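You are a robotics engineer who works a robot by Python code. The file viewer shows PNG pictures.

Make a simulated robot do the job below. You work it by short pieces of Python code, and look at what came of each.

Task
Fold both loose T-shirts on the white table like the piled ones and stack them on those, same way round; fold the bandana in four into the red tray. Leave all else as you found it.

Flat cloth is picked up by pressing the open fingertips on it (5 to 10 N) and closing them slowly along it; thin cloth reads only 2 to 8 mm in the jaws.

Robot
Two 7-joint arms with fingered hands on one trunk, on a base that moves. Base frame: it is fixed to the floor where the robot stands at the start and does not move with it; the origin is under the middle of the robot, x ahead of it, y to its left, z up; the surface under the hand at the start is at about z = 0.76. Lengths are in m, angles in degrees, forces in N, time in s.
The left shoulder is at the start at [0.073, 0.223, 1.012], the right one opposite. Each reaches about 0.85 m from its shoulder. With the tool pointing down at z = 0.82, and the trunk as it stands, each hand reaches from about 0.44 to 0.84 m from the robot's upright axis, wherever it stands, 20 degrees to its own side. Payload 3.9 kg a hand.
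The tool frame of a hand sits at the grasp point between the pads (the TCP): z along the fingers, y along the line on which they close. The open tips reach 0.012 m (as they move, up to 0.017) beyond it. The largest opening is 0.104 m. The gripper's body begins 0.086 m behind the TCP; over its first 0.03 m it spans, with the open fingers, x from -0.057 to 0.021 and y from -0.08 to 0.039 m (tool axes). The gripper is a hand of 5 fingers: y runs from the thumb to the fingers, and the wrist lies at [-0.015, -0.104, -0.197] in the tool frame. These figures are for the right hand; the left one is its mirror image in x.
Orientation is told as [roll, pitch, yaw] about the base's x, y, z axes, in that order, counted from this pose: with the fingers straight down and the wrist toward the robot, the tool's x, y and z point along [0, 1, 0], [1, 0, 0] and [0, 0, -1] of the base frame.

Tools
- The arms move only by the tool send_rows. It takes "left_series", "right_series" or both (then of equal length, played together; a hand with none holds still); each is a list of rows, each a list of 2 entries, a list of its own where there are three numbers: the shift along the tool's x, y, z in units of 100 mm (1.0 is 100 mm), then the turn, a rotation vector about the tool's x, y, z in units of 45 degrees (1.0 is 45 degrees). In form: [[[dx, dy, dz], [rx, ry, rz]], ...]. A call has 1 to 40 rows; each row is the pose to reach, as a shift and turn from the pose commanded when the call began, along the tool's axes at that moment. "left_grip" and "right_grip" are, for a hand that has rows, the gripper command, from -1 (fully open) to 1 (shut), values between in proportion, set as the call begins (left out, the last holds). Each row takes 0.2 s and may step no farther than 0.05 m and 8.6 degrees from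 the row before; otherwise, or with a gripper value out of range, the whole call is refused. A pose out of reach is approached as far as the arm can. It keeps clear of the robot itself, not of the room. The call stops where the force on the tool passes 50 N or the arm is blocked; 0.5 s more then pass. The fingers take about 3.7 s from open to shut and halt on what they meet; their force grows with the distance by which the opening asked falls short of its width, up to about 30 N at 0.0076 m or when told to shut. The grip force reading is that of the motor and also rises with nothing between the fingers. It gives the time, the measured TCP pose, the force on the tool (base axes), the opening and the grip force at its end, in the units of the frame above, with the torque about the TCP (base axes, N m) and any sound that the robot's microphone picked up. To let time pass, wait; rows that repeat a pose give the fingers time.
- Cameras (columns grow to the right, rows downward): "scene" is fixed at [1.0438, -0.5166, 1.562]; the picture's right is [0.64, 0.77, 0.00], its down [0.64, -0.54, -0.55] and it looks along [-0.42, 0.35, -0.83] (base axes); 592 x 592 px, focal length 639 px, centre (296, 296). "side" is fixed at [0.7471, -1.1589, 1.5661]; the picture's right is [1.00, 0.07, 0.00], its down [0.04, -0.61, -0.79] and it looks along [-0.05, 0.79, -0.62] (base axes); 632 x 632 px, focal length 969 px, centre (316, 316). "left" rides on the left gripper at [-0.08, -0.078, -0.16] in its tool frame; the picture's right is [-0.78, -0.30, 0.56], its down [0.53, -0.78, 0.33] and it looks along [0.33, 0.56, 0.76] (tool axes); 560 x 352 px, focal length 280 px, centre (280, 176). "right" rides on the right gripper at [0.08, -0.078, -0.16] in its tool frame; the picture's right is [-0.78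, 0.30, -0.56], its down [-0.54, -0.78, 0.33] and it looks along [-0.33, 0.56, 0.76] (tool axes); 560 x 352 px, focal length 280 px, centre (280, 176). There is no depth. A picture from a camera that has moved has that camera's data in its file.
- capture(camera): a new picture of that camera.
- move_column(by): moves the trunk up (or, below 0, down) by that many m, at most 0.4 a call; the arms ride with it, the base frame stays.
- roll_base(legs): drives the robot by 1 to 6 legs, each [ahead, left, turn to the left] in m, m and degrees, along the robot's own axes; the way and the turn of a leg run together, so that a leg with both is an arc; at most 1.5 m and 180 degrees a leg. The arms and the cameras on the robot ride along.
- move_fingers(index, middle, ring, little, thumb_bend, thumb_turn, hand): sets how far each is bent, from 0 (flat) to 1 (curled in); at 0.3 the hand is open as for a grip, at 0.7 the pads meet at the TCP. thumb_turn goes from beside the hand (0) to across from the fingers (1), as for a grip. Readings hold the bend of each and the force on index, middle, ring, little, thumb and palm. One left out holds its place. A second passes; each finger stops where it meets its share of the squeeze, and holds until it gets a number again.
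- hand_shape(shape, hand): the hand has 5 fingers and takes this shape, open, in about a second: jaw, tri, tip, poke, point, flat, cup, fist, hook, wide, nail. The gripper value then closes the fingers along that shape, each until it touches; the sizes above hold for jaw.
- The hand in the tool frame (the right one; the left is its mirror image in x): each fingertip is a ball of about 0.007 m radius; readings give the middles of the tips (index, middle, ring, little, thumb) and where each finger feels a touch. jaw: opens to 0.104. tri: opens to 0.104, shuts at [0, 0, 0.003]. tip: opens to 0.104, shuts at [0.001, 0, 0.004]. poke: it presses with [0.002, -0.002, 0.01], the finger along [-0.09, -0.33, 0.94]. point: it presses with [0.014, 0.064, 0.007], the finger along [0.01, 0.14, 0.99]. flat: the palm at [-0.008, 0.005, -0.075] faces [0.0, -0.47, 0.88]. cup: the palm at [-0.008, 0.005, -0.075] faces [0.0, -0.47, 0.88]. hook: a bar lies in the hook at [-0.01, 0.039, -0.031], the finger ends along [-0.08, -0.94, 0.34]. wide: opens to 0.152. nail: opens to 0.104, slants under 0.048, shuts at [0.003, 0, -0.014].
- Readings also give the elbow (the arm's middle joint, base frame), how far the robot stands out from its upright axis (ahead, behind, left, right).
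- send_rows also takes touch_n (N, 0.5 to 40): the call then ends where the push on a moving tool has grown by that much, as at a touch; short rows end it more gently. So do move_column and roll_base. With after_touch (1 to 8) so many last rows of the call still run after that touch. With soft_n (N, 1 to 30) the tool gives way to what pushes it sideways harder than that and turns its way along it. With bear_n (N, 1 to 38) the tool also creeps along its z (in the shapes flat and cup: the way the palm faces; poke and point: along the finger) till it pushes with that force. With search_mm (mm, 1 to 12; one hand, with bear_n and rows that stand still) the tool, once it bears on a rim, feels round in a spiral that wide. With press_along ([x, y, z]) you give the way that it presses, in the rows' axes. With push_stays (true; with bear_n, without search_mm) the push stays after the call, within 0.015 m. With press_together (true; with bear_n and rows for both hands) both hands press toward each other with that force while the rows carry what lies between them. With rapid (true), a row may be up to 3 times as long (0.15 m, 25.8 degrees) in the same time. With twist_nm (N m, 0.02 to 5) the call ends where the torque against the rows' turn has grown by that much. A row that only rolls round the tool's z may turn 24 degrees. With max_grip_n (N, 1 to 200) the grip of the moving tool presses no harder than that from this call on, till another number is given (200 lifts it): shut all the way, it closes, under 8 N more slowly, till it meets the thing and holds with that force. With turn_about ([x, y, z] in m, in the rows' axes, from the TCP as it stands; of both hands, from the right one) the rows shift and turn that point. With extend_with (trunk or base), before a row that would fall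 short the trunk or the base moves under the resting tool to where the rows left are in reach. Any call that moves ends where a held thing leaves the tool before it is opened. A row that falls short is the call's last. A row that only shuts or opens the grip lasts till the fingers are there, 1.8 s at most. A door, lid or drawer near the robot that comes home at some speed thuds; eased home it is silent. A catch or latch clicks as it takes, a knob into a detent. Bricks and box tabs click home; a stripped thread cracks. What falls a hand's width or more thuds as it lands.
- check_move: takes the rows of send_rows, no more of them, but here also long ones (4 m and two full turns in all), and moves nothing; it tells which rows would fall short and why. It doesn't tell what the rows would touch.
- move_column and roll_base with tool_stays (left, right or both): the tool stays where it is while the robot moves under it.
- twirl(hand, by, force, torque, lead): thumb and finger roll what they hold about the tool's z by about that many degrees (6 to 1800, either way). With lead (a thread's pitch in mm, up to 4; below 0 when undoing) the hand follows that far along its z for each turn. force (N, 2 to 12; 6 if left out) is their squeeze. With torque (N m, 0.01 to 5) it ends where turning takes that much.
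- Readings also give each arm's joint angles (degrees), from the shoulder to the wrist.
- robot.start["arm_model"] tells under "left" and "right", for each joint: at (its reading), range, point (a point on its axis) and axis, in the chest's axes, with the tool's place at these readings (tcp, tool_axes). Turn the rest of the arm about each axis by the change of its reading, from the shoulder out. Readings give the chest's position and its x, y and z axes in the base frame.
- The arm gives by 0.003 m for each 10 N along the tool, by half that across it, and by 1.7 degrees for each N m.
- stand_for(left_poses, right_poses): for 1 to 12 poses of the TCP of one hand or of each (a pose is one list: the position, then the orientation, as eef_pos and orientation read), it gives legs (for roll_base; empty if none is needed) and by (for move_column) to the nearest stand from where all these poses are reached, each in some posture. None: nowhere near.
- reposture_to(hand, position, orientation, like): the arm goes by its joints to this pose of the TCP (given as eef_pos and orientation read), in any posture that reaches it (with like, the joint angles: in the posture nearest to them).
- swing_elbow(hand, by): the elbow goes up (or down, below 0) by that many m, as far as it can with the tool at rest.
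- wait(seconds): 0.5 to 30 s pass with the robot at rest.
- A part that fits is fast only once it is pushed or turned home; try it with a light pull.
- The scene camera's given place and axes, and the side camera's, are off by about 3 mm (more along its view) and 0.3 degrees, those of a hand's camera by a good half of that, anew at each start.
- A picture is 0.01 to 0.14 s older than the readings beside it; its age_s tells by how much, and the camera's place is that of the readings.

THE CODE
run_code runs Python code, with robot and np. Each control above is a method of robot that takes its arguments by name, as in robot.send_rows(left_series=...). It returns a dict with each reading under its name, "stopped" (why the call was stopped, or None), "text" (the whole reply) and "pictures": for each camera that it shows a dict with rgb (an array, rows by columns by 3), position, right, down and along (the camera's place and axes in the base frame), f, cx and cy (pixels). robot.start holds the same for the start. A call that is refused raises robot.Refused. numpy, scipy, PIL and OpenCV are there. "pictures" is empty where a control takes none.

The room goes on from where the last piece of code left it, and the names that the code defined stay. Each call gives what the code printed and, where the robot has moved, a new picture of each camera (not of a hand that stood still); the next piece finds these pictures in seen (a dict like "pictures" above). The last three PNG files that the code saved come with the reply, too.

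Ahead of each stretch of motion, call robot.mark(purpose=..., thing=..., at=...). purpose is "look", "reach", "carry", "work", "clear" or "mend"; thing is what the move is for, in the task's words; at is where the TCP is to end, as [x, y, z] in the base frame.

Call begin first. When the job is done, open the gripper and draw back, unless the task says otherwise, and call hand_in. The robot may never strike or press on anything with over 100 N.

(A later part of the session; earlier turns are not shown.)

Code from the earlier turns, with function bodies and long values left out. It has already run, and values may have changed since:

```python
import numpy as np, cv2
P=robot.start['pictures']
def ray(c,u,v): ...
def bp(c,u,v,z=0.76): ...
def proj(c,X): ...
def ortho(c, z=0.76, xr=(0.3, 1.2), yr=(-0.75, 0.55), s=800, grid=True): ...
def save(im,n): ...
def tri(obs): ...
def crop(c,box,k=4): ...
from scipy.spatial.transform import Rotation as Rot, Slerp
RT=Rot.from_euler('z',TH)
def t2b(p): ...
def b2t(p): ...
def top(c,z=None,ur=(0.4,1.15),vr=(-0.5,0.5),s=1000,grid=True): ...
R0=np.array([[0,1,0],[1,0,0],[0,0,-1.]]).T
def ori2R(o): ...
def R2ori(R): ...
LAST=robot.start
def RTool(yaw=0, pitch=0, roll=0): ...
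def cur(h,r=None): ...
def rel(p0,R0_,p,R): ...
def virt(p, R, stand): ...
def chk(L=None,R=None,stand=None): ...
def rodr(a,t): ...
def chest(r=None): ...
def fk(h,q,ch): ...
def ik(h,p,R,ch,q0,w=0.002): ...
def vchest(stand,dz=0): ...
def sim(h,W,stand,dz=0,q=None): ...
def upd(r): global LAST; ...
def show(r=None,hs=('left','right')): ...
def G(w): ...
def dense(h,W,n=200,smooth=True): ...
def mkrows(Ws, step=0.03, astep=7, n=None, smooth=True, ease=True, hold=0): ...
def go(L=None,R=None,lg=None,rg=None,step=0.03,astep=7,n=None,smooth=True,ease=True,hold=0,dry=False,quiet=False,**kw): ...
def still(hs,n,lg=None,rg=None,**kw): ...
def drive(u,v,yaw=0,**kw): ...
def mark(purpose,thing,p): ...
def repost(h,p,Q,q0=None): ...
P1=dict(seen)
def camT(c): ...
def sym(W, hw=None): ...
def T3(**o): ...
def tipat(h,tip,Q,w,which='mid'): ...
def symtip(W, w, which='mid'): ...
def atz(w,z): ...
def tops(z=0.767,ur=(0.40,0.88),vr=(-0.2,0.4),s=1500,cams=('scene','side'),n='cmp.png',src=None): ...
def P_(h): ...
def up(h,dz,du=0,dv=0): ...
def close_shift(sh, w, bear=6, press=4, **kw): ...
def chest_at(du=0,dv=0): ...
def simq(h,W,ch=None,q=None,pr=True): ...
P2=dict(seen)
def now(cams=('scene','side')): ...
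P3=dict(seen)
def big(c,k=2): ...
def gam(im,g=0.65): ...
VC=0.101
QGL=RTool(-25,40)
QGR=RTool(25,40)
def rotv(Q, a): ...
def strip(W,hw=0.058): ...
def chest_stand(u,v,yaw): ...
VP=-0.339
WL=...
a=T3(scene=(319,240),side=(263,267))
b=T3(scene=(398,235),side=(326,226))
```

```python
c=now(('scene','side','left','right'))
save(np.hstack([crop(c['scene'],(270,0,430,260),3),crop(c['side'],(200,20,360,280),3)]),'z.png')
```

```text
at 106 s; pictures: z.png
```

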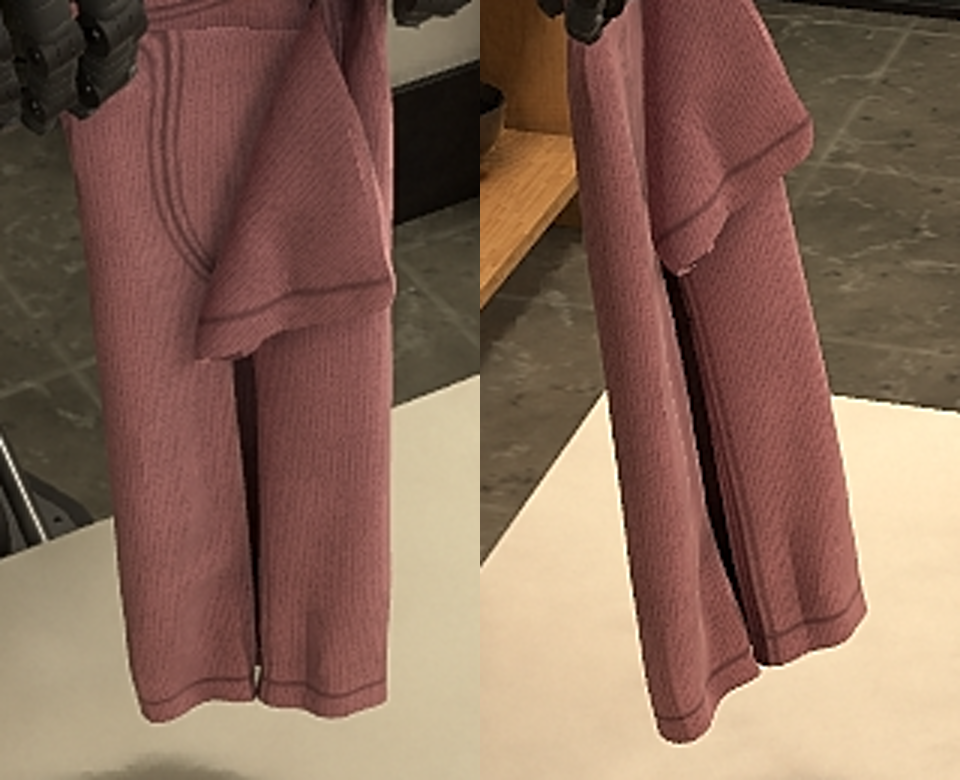

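```python
def strip2(W,hw=0.06):
    # u,vc,z,pitch,inward yaw,roll,line yaw
    L=[];R=[]
    for u,vc,z,p,yw,ro,ly in W:
        d=np.array([-np.sin(np.radians(ly)),np.cos(np.radians(ly)),0])*hw
        def Q(s): return RT*Rot.from_euler('z',ly,degrees=True)*Rot.from_euler('y',-p,degrees=True)*Rot.from_euler('z',-s*yw,degrees=True)*Rot.from_euler('x',-s*ro,degrees=True)*Rot.from_matrix(R0)
        L.append((np.array([u,vc,z])+d,Q(1)));R.append((np.array([u,vc,z])-d,Q(-1)))
    return dict(L=L,R=R)
best=min((np.degrees((strip2([(0,0,0,p,yw,ro,0)])['L'][0][1].inv()*cur('left')[1]).magnitude()),p,yw,ro) for p in range(0,25) for yw in range(10,28) for ro in range(8,22));print(best)
go(**strip2([(0.585,0.055,1.19,best[1]-6,9,best[3],10)]),step=0.015,astep=4)
drive(0.11,-0.21,-8)
```

```text
(np.float64(0.5213582009197136), 13, 19, 17)
t 110.2 stopped None base [0.029 0.091] 0.7 chest z 1.0948
  left [0.5753 0.1138 1.1906] ori [-15.7  -7.    0.5] F [ 0.4 -1.5 -0.3] w 0.0053 gf 30.3 ff [0.0, 0.0, 0.0, 0.1, 0.0, 0.0] q [109  18 -54  88  63 -99  65]
  right [ 0.5954 -0.0044  1.1897] ori [15.9 -6.8 18.9] F [ 0.1  2.2 -0.3] w 0.0 gf 29.9 ff [0.1, 0.0, 0.1, 0.0, 0.0, 0.1] q [108  30 -53  82  80 -88  37]
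  > left joints allow a turn about the tool's z of: [120.0, -90.0]
  > right joints allow a turn about the tool's z of: [100.0, -90.0]
t 112.8 stopped None base [ 0.113 -0.212] -7.6 chest z 1.0948
  left [ 0.6555 -0.267   1.19  ] ori [-15.6  -7.   -7.6] F [-0.  -1.8 -0.5] w 0.0053 gf 29.8 ff [0.0, 0.0, 0.0, 0.0, 0.1, 0.0] q [109  18 -54  88  63 -99  65]
  right [ 0.6593 -0.3871  1.1893] ori [16.  -6.8 10.7] F [ 0.3  2.  -0.3] w 0.0 gf 30.4 ff [0.0, 0.0, 0.1, 0.0, 0.1, 0.0] q [108  30 -53  82  80 -88  37]
at 113 s; pictures: scene, right, left, side
```

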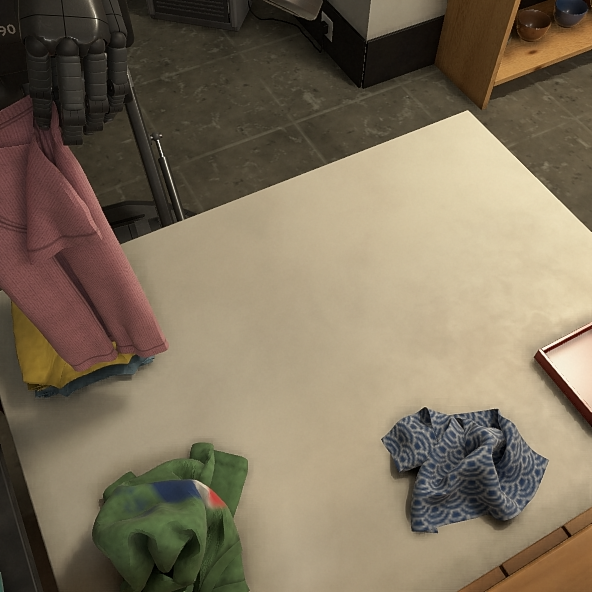

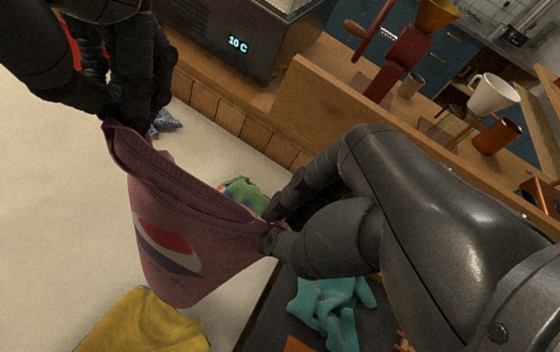

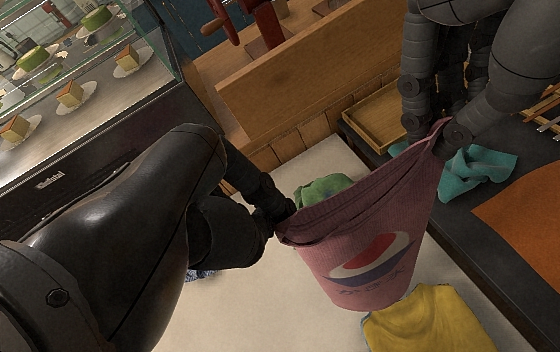

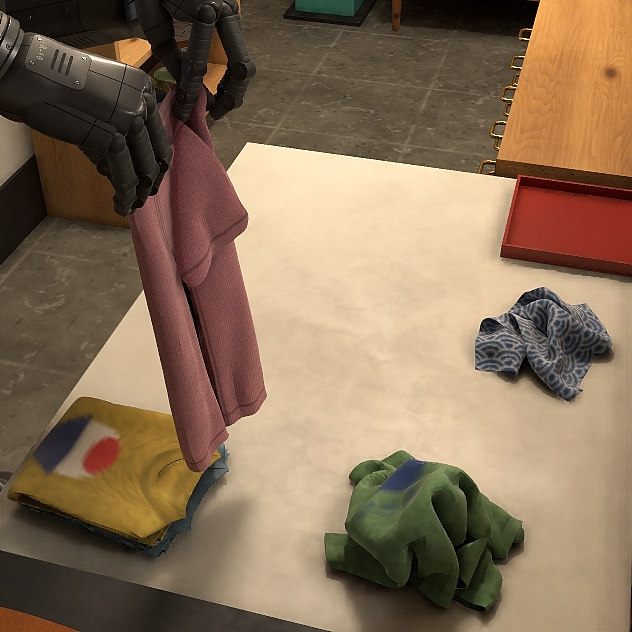

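```python
c=now(('scene','side','left','right'));seen.update(c)
a=T3(scene=(78,371),side=(199,472));b=T3(scene=(167,350),side=(266,397));m=T3(scene=(117,355),side=(227,432))
print('hem yaw',np.degrees(np.arctan2(-(b-a)[0],(b-a)[1])))
print(T3(left=(378,317),right=(178,308)))
save(np.hstack([crop(c['scene'],(0,200,200,420),3),crop(c['side'],(110,290,310,510),3)]),'z.png')
```

```text
[ 0.67  -0.351  0.828] [[0.0, 0.2], [-0.2, -0.2]]
[ 0.705 -0.24   0.844] [[0.2, 1.1], [-1.0, -0.9]]
[ 0.681 -0.299  0.84 ] [[0.3, 1.5], [-1.4, -1.3]]
hem yaw -17.69899002193818
[ 0.813 -0.3   -0.053] [[-0.9, -1.8], [-1.3, 1.5]]
[ 0.81274823 -0.30049787 -0.05322272]
at 115 s; pictures: z.png
```

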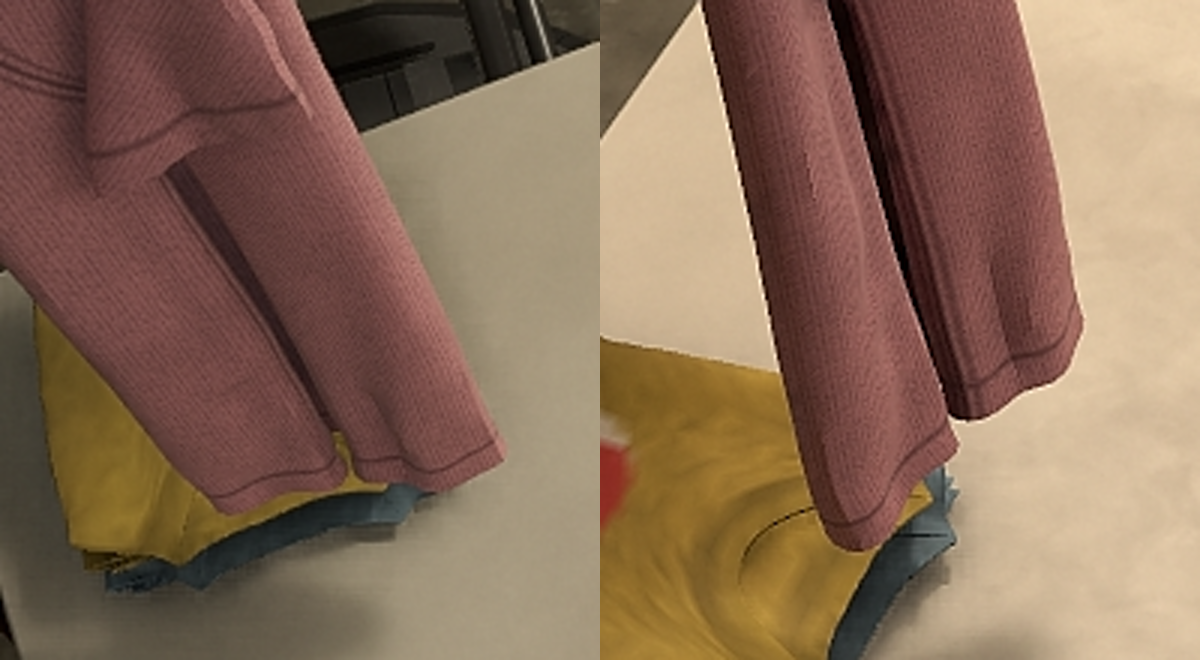

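```python
mark('work','fold the pink T-shirt in half onto the pile',(0.635,VP-0.06,0.835))
go(**strip2([(0.657,-0.368,1.175,7,9,17,6),(0.645,-0.368,1.155,8,9,17,6),(0.575,-0.357,1.125,10,9,17,4),(0.50,-0.345,1.055,10,9,17,1),(0.46,-0.34,0.99,5,9,17,0)]),step=0.018)
c=now();save(np.hstack([crop(c['scene'],(0,180,200,420),3),crop(c['side'],(0,330,280,570),3)]),'z.png')
```

```text
t 119.4 stopped None base [ 0.113 -0.212] -7.5 chest z 1.0958
  left [ 0.4594 -0.2802  0.9897] ori [-16.2  -5.2  -9. ] F [-0.1 -1.8  0. ] w 0.0053 gf 30.2 ff [0.1, 0.1, 0.0, 0.1, 0.0, 0.0] q [104  23 -78 138  60 -98 114]
  right [ 0.4594 -0.4     0.9895] ori [16.1 -4.9  9.1] F [ 0.7  2.2 -0.3] w 0.0 gf 30.2 ff [0.1, 0.1, 0.1, 0.1, 0.0, 0.1] q [ 79  63 -50 142  75 -77  64]
  > left joints allow a turn about the tool's z of: [270.0, -60.0]
  > right joints allow a turn about the tool's z of: [150.0, -230.0]
at 119 s; pictures: scene, right, left, side, z.png
```

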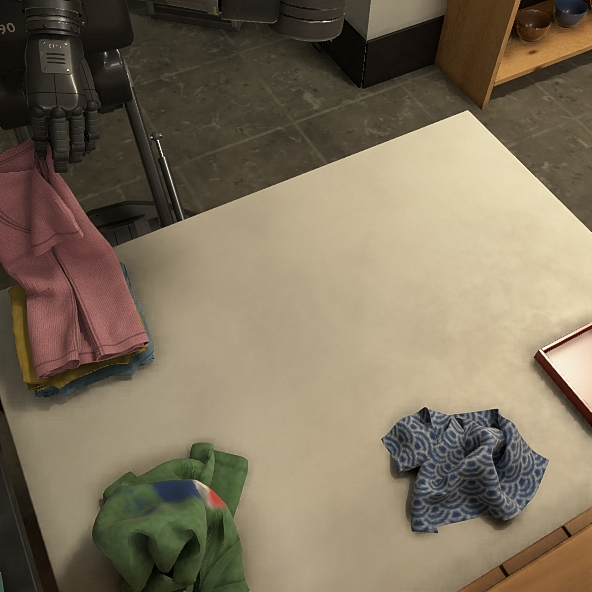

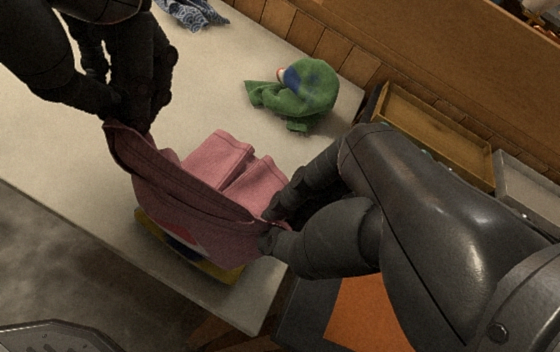

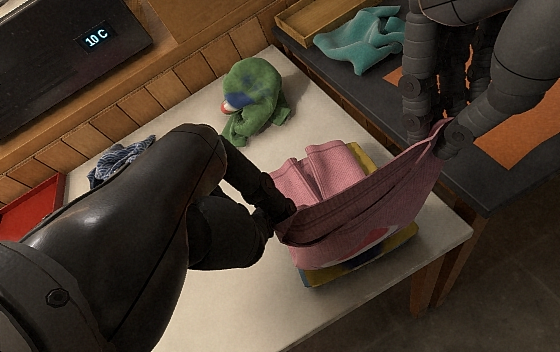

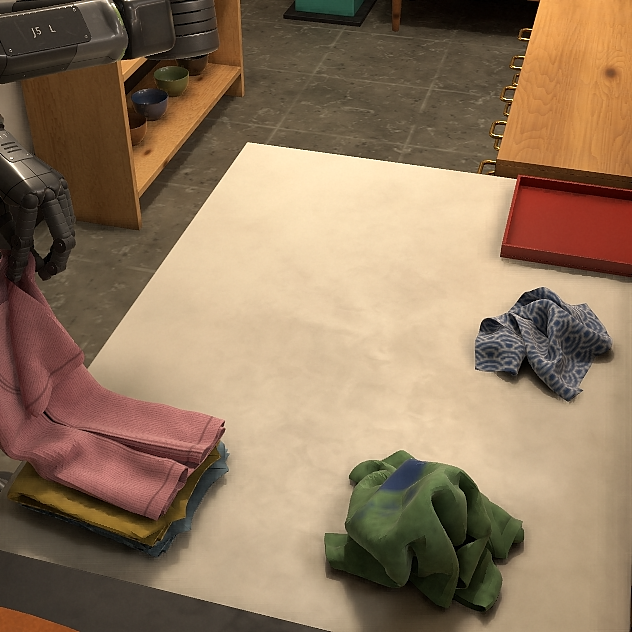

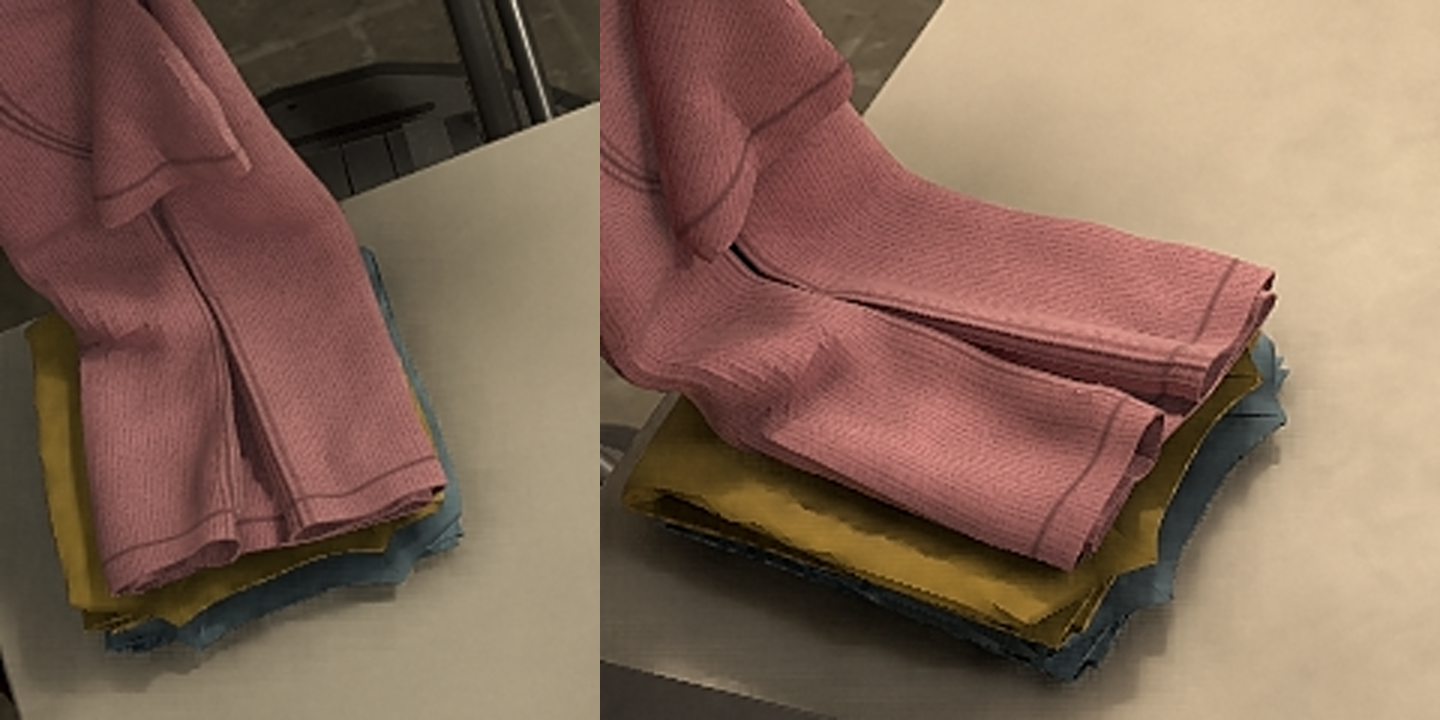

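```python
P4=dict(seen)
a=T3(scene=(37,378),side=(157,519));b=T3(scene=(148,343),side=(225,422))
T3(scene=(31.5,322),side=(40,479))
WF=[(0.485,-0.338,0.965,-3,10,17,0),(0.535,-0.336,0.935,-16,12,17,0),(0.585,-0.335,0.89,-30,14,17,0),(0.618,-0.335,0.85,-40,16,17,0)]
kw=strip2(WF);go(**kw,dry=True)
p_,Q=kw['L'][-1]
for nm,o in (('cam',[-0.08,-0.078,-0.16]),('ring',[0.027,0,0.001]),('little',[0.042,0.002,-0.012]),('pip',[0.027,0.035,-0.035])): print(nm,np.round(p_+b2t(Q.apply(o)),3))
```

```text
[ 0.643 -0.404  0.807] [[0.2, 1.0], [-1.0, -0.9]]
[ 0.662 -0.257  0.809] [[0.1, 0.6], [-0.5, -0.5]]
[ 0.518 -0.389  0.792] [[-3.9, -12.8], [13.7, 11.9]]
rows 9 ['every row is in reach']
cam [ 0.668 -0.282  1.039]
ring [ 0.618 -0.25   0.839]
little [ 0.628 -0.234  0.84 ]
pip [ 0.668 -0.25   0.842]
at 122 s; pictures: scene, side
```

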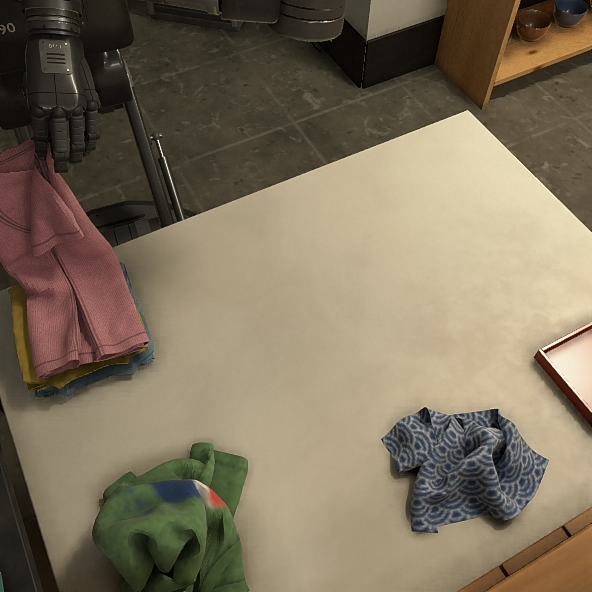

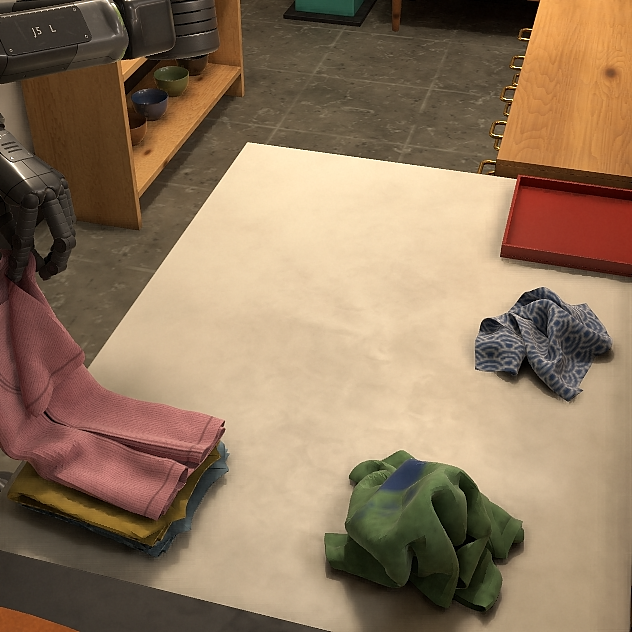

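```python
go(**strip2([(0.485,-0.345,0.968,-3,10,17,0),(0.535,-0.352,0.94,-16,12,17,-1),(0.585,-0.352,0.90,-30,14,17,-2)]),step=0.018)
c=now();save(np.hstack([crop(c['scene'],(0,180,200,420),3),crop(c['side'],(0,330,280,570),3)]),'z.png')
```

```text
t 124.3 stopped None base [ 0.113 -0.212] -7.5 chest z 1.095
  left [ 0.5871 -0.2917  0.8993] ori [-25.2  29.1 -18.1] F [-0.1 -2.  -0.2] w 0.0053 gf 30.0 ff [0.1, 0.0, 0.0, 0.1, 0.0, 0.0] q [ 88  25 -76  92  85 -78  68]
  right [ 0.5827 -0.411   0.9008] ori [25.  28.9 13.9] F [ 0.   2.2 -0.2] w 0.0 gf 29.8 ff [0.1, 0.0, 0.0, 0.0, 0.1, 0.0] q [ 79  39 -61  89  89 -89  39]
  > left joints allow a turn about the tool's z of: [130.0, -100.0]
  > right joints allow a turn about the tool's z of: [120.0, -100.0]
at 124 s; pictures: scene, right, left, side, z.png
```

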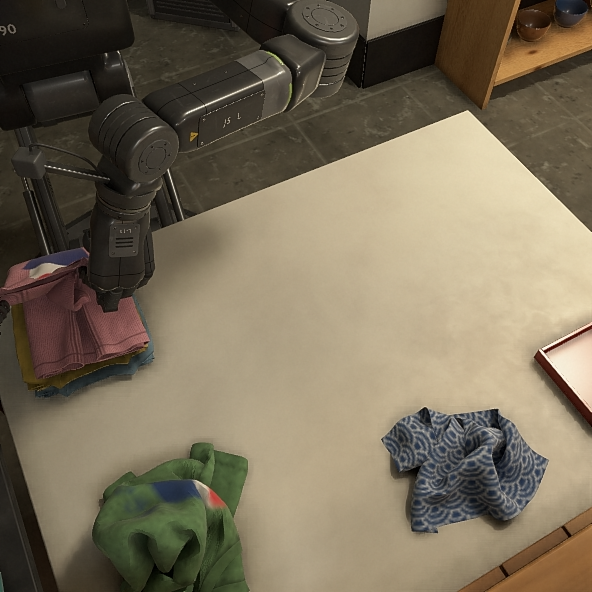

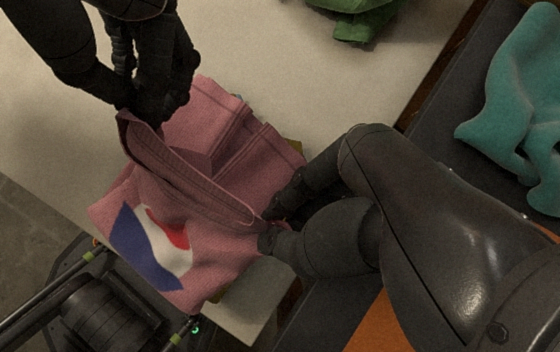

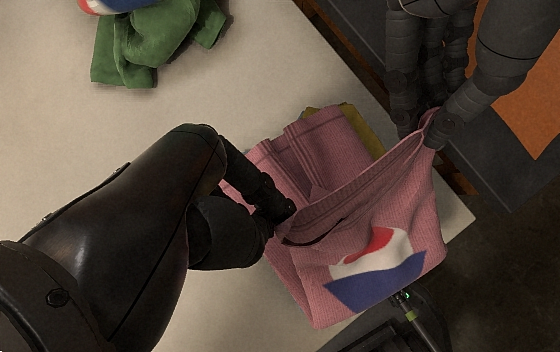

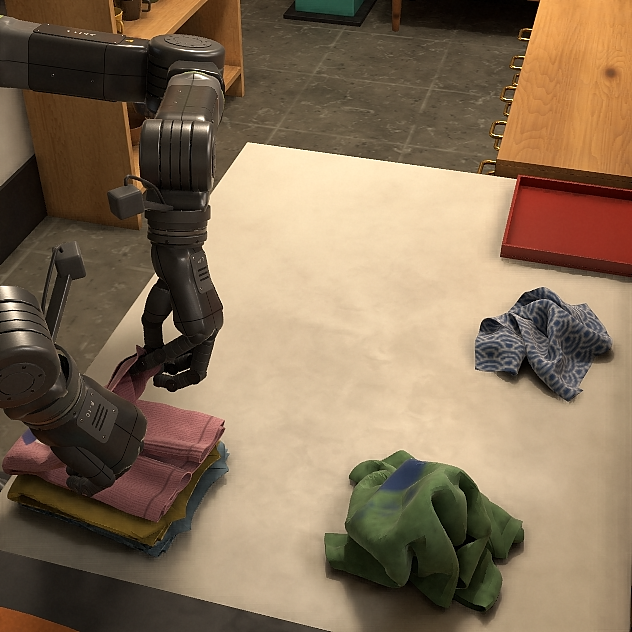

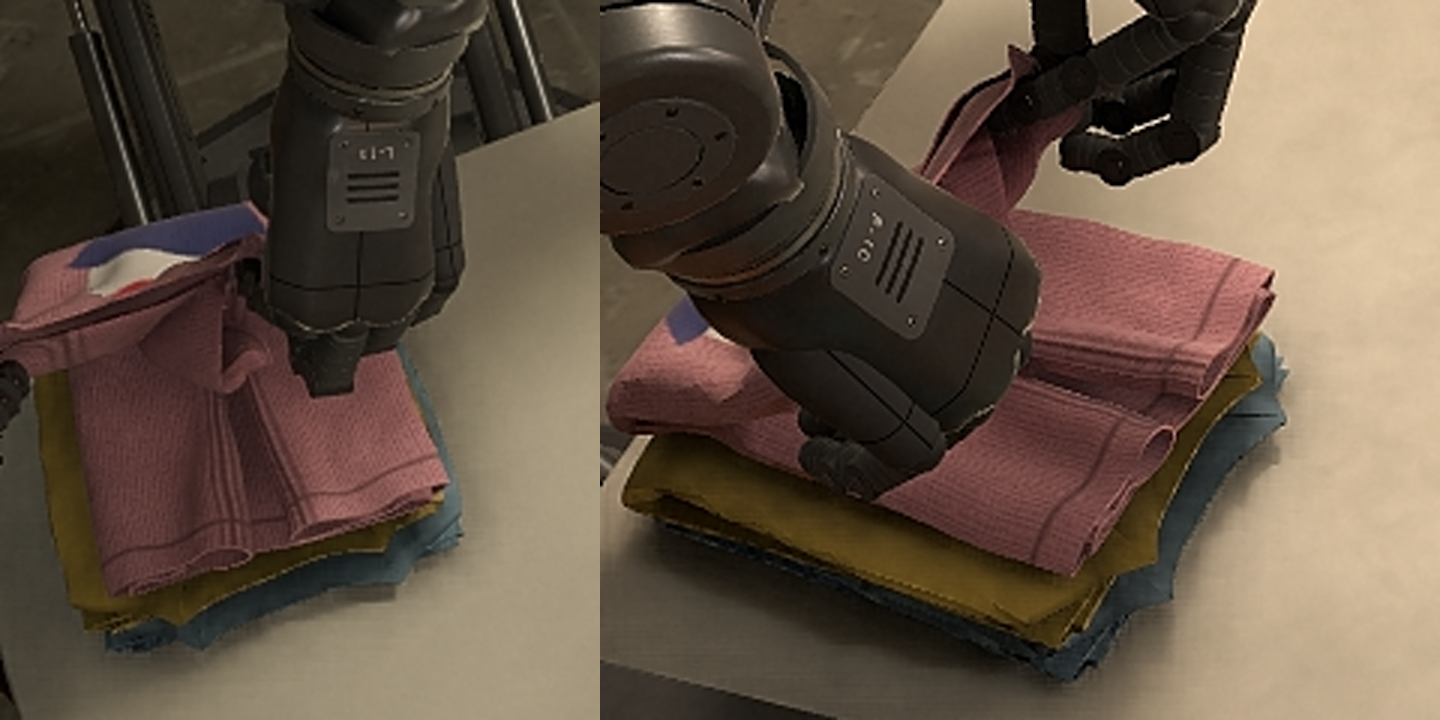

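```python
go(**strip2([(0.615,-0.341,0.868,-38,15,17,-3),(0.636,-0.334,0.843,-42,15,17,-4)]),step=0.015)
c=now(('scene','side','left','right'));save(np.hstack([crop(c['scene'],(0,200,200,420),3),crop(c['side'],(0,350,280,570),3)]),'z.png')
mark('clear','pink T-shirt',(0.70,-0.41,0.90))
go(**strip2([(0.645,-0.334,0.846,-42,15,17,-4)],0.062),n=5,lg=G(0.026),rg=G(0.026),quiet=True)
kw=strip2([(0.675,-0.335,0.847,-36,15,17,-4),(0.705,-0.336,0.852,-28,15,17,-4),(0.715,-0.33,0.90,-12,15,12,-2)],0.068)
go(**kw,step=0.015)
```

```text
t 128.7 stopped None base [ 0.113 -0.212] -7.5 chest z 1.0944
  left [ 0.64   -0.2737  0.8436] ori [-30.1  40.6 -23.8] F [-0.3 -2.2  0.1] w 0.0053 gf 30.2 ff [0.0, 0.0, 0.1, 0.0, 0.0, 0.0] q [ 83  18 -74  64  94 -83  46]
  right [ 0.6327 -0.3932  0.8427] ori [30.2 40.3 15.9] F [-0.2  2.8 -0.2] w 0.0 gf 29.8 ff [0.1, 0.1, 0.1, 0.1, 0.0, 0.0] q [ 80  24 -66  60  91 -92  28]
  > left joints allow a turn about the tool's z of: [70.0, -60.0]
  > right joints allow a turn about the tool's z of: [70.0, -60.0]
t 132.5 stopped None base [ 0.113 -0.212] -7.5 chest z 1.0947
  left [ 0.7174 -0.2619  0.8996] ori [-15.2  11.5 -17.4] F [ 0.  -0.1  0.2] w 0.0254 gf 0.2 ff [0.0, 0.0, 0.1, 0.0, 0.1, 0.0] q [ 92  23 -79  76  75 -70  50]
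  right [ 0.7126 -0.3974  0.8996] ori [15.1 11.9 13.5] F [ 0.2  0.4 -0.3] w 0.0277 gf 0.1 ff [0.0, 0.0, 0.0, 0.0, 0.0, 0.0] q [ 86  27 -66  70  78 -75  24]
  > left joints allow a turn about the tool's z of: [80.0, -80.0]
  > right joints allow a turn about the tool's z of: [100.0, -60.0]
at 133 s; pictures: scene, right, left, side, z.png
```

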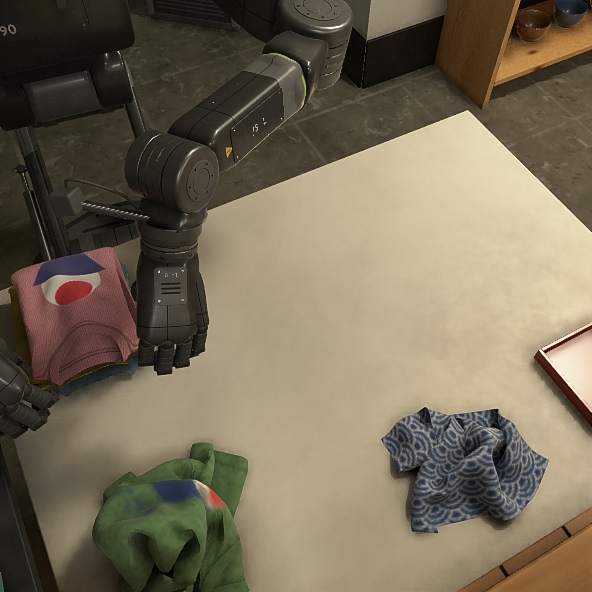

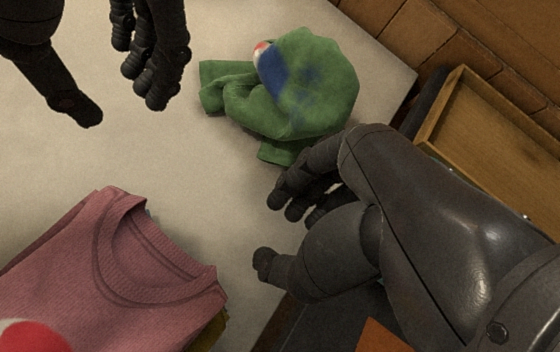

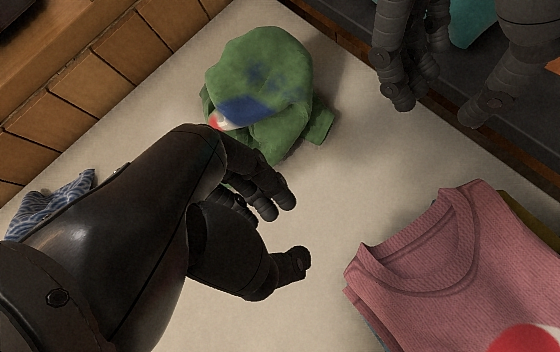

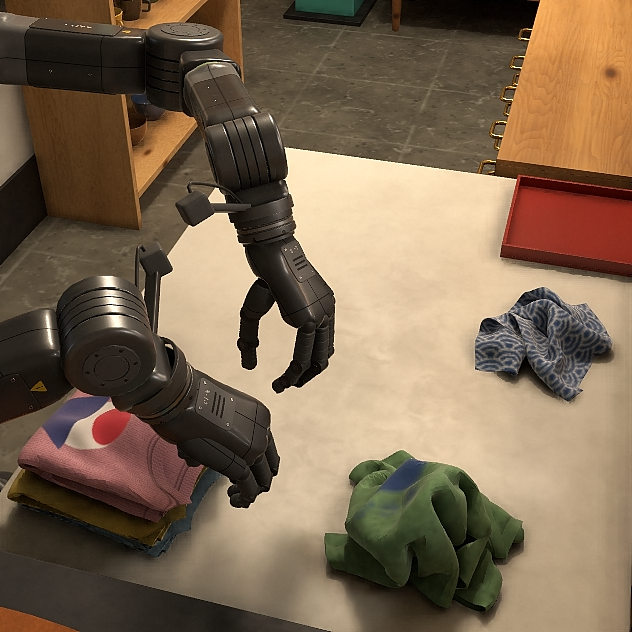

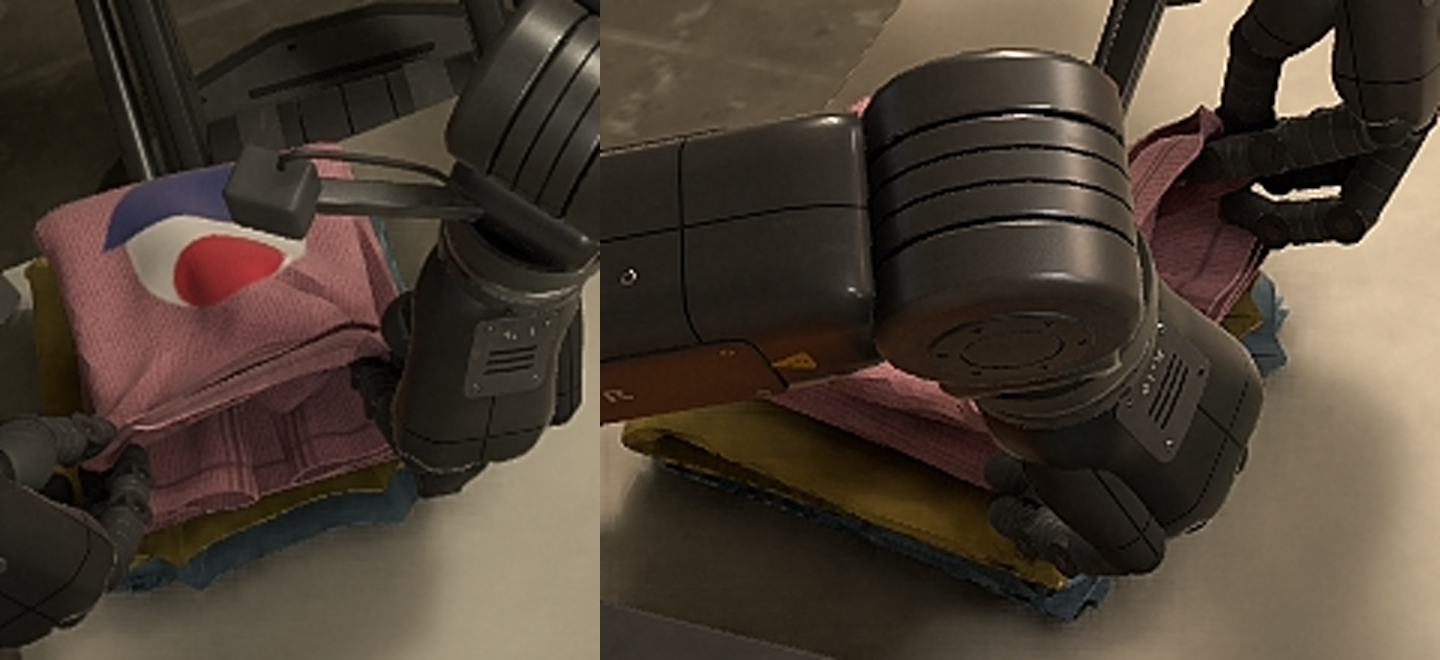

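```python
P5=dict(seen)
T3(scene=(74,293),side=(109,428))
tops(0.835,(0.42,0.72),(-0.48,-0.2),1600,('scene','side','left','right'))
def cropat(c,X,r,out=560):
    cc=camT(c);uv=proj(cc,X);d=(np.array(X)-cc['position'])@cc['along'];hw=r*cc['f']/d
    k=out/(2*hw);M=np.array([[k,0,-k*(uv[0]-hw)+0.5*k-0.5],[0,k,-k*(uv[1]-hw)+0.5*k-0.5]])
    im=cv2.warpAffine(np.ascontiguousarray(c['rgb']),M,(out,out),flags=cv2.INTER_CUBIC)
    # pixel ticks
    st=10 if hw<60 else 20
    for x in range(int((uv[0]-hw)//st+1)*st,int(uv[0]+hw),st):
        q=int(k*(x-(uv[0]-hw)));cv2.line(im,(q,0),(q,6),(255,255,0),1);cv2.putText(im,str(x),(q-10,16),0,.33,(255,255,0),1)
    for y in range(int((uv[1]-hw)//st+1)*st,int(uv[1]+hw),st):
        q=int(k*(y-(uv[1]-hw)));cv2.line(im,(0,q),(6,q),(255,255,0),1);cv2.putText(im,str(y),(7,q+4),0,.33,(255,255,0),1)
    return im
X=(0.9,-0.31,0.80)
ims=[gam(cropat(c,X,0.13,600),0.7) for c in (P5['left'],P5['right'],P5['side'],P5['scene'],P2['left'],P4['left'])]
save(np.vstack([np.hstack(ims[:3]),np.hstack(ims[3:])]),'z.png')
```

```text
[ 0.554 -0.32   0.83 ] [[0.2, 0.8], [-0.8, -0.8]]
at 133 s; pictures: cmp.png, z.png
```

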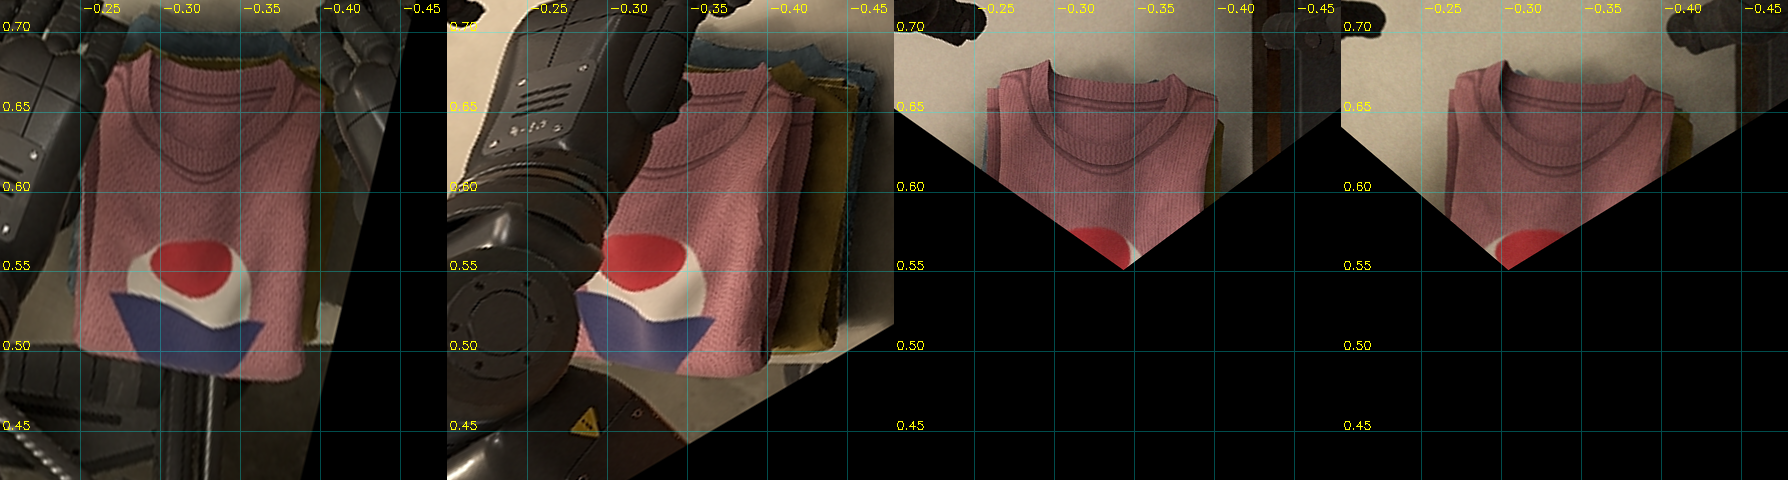

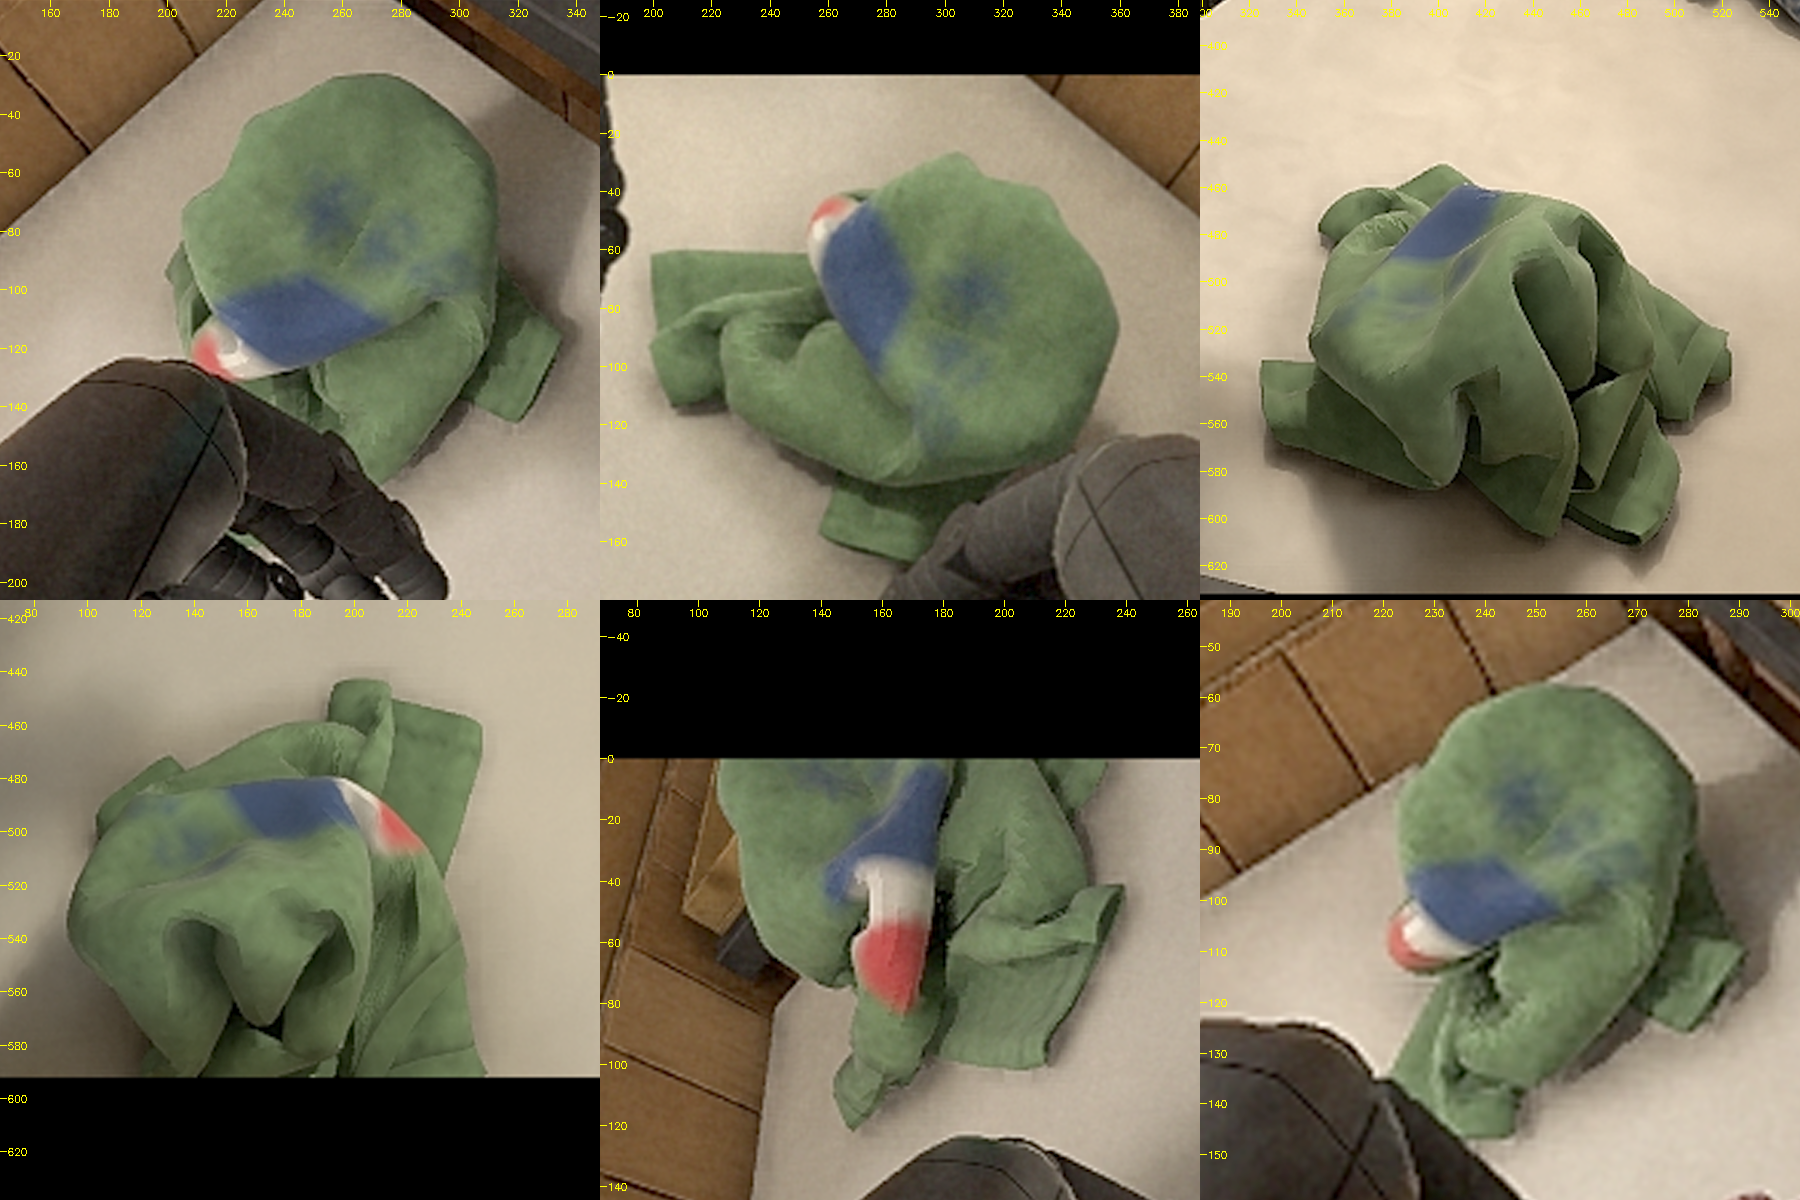

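```python
def avg(k,Ps):
    c=dict(Ps[0][k]);c['rgb']=np.mean([p[k]['rgb'].astype(float) for p in Ps],0).astype(np.uint8);return c
def enh(im,lo=5,hi=170,g=0.7):
    return (255*np.clip((im.astype(float)-lo)/(hi-lo),0,1)**g).astype(np.uint8)
Dv=avg('side',[P,P1,P2,P3,P4,P5]);Sv=avg('scene',[P,P1,P2,P3,P4,P5])
save(enh(cropat(Dv,(0.9,-0.31,0.79),0.115,1300)),'z.png')
save(enh(cropat(Sv,(0.9,-0.31,0.80),0.13,1100)),'z2.png')
```

```text
at 133 s; pictures: z.png, z2.png
```

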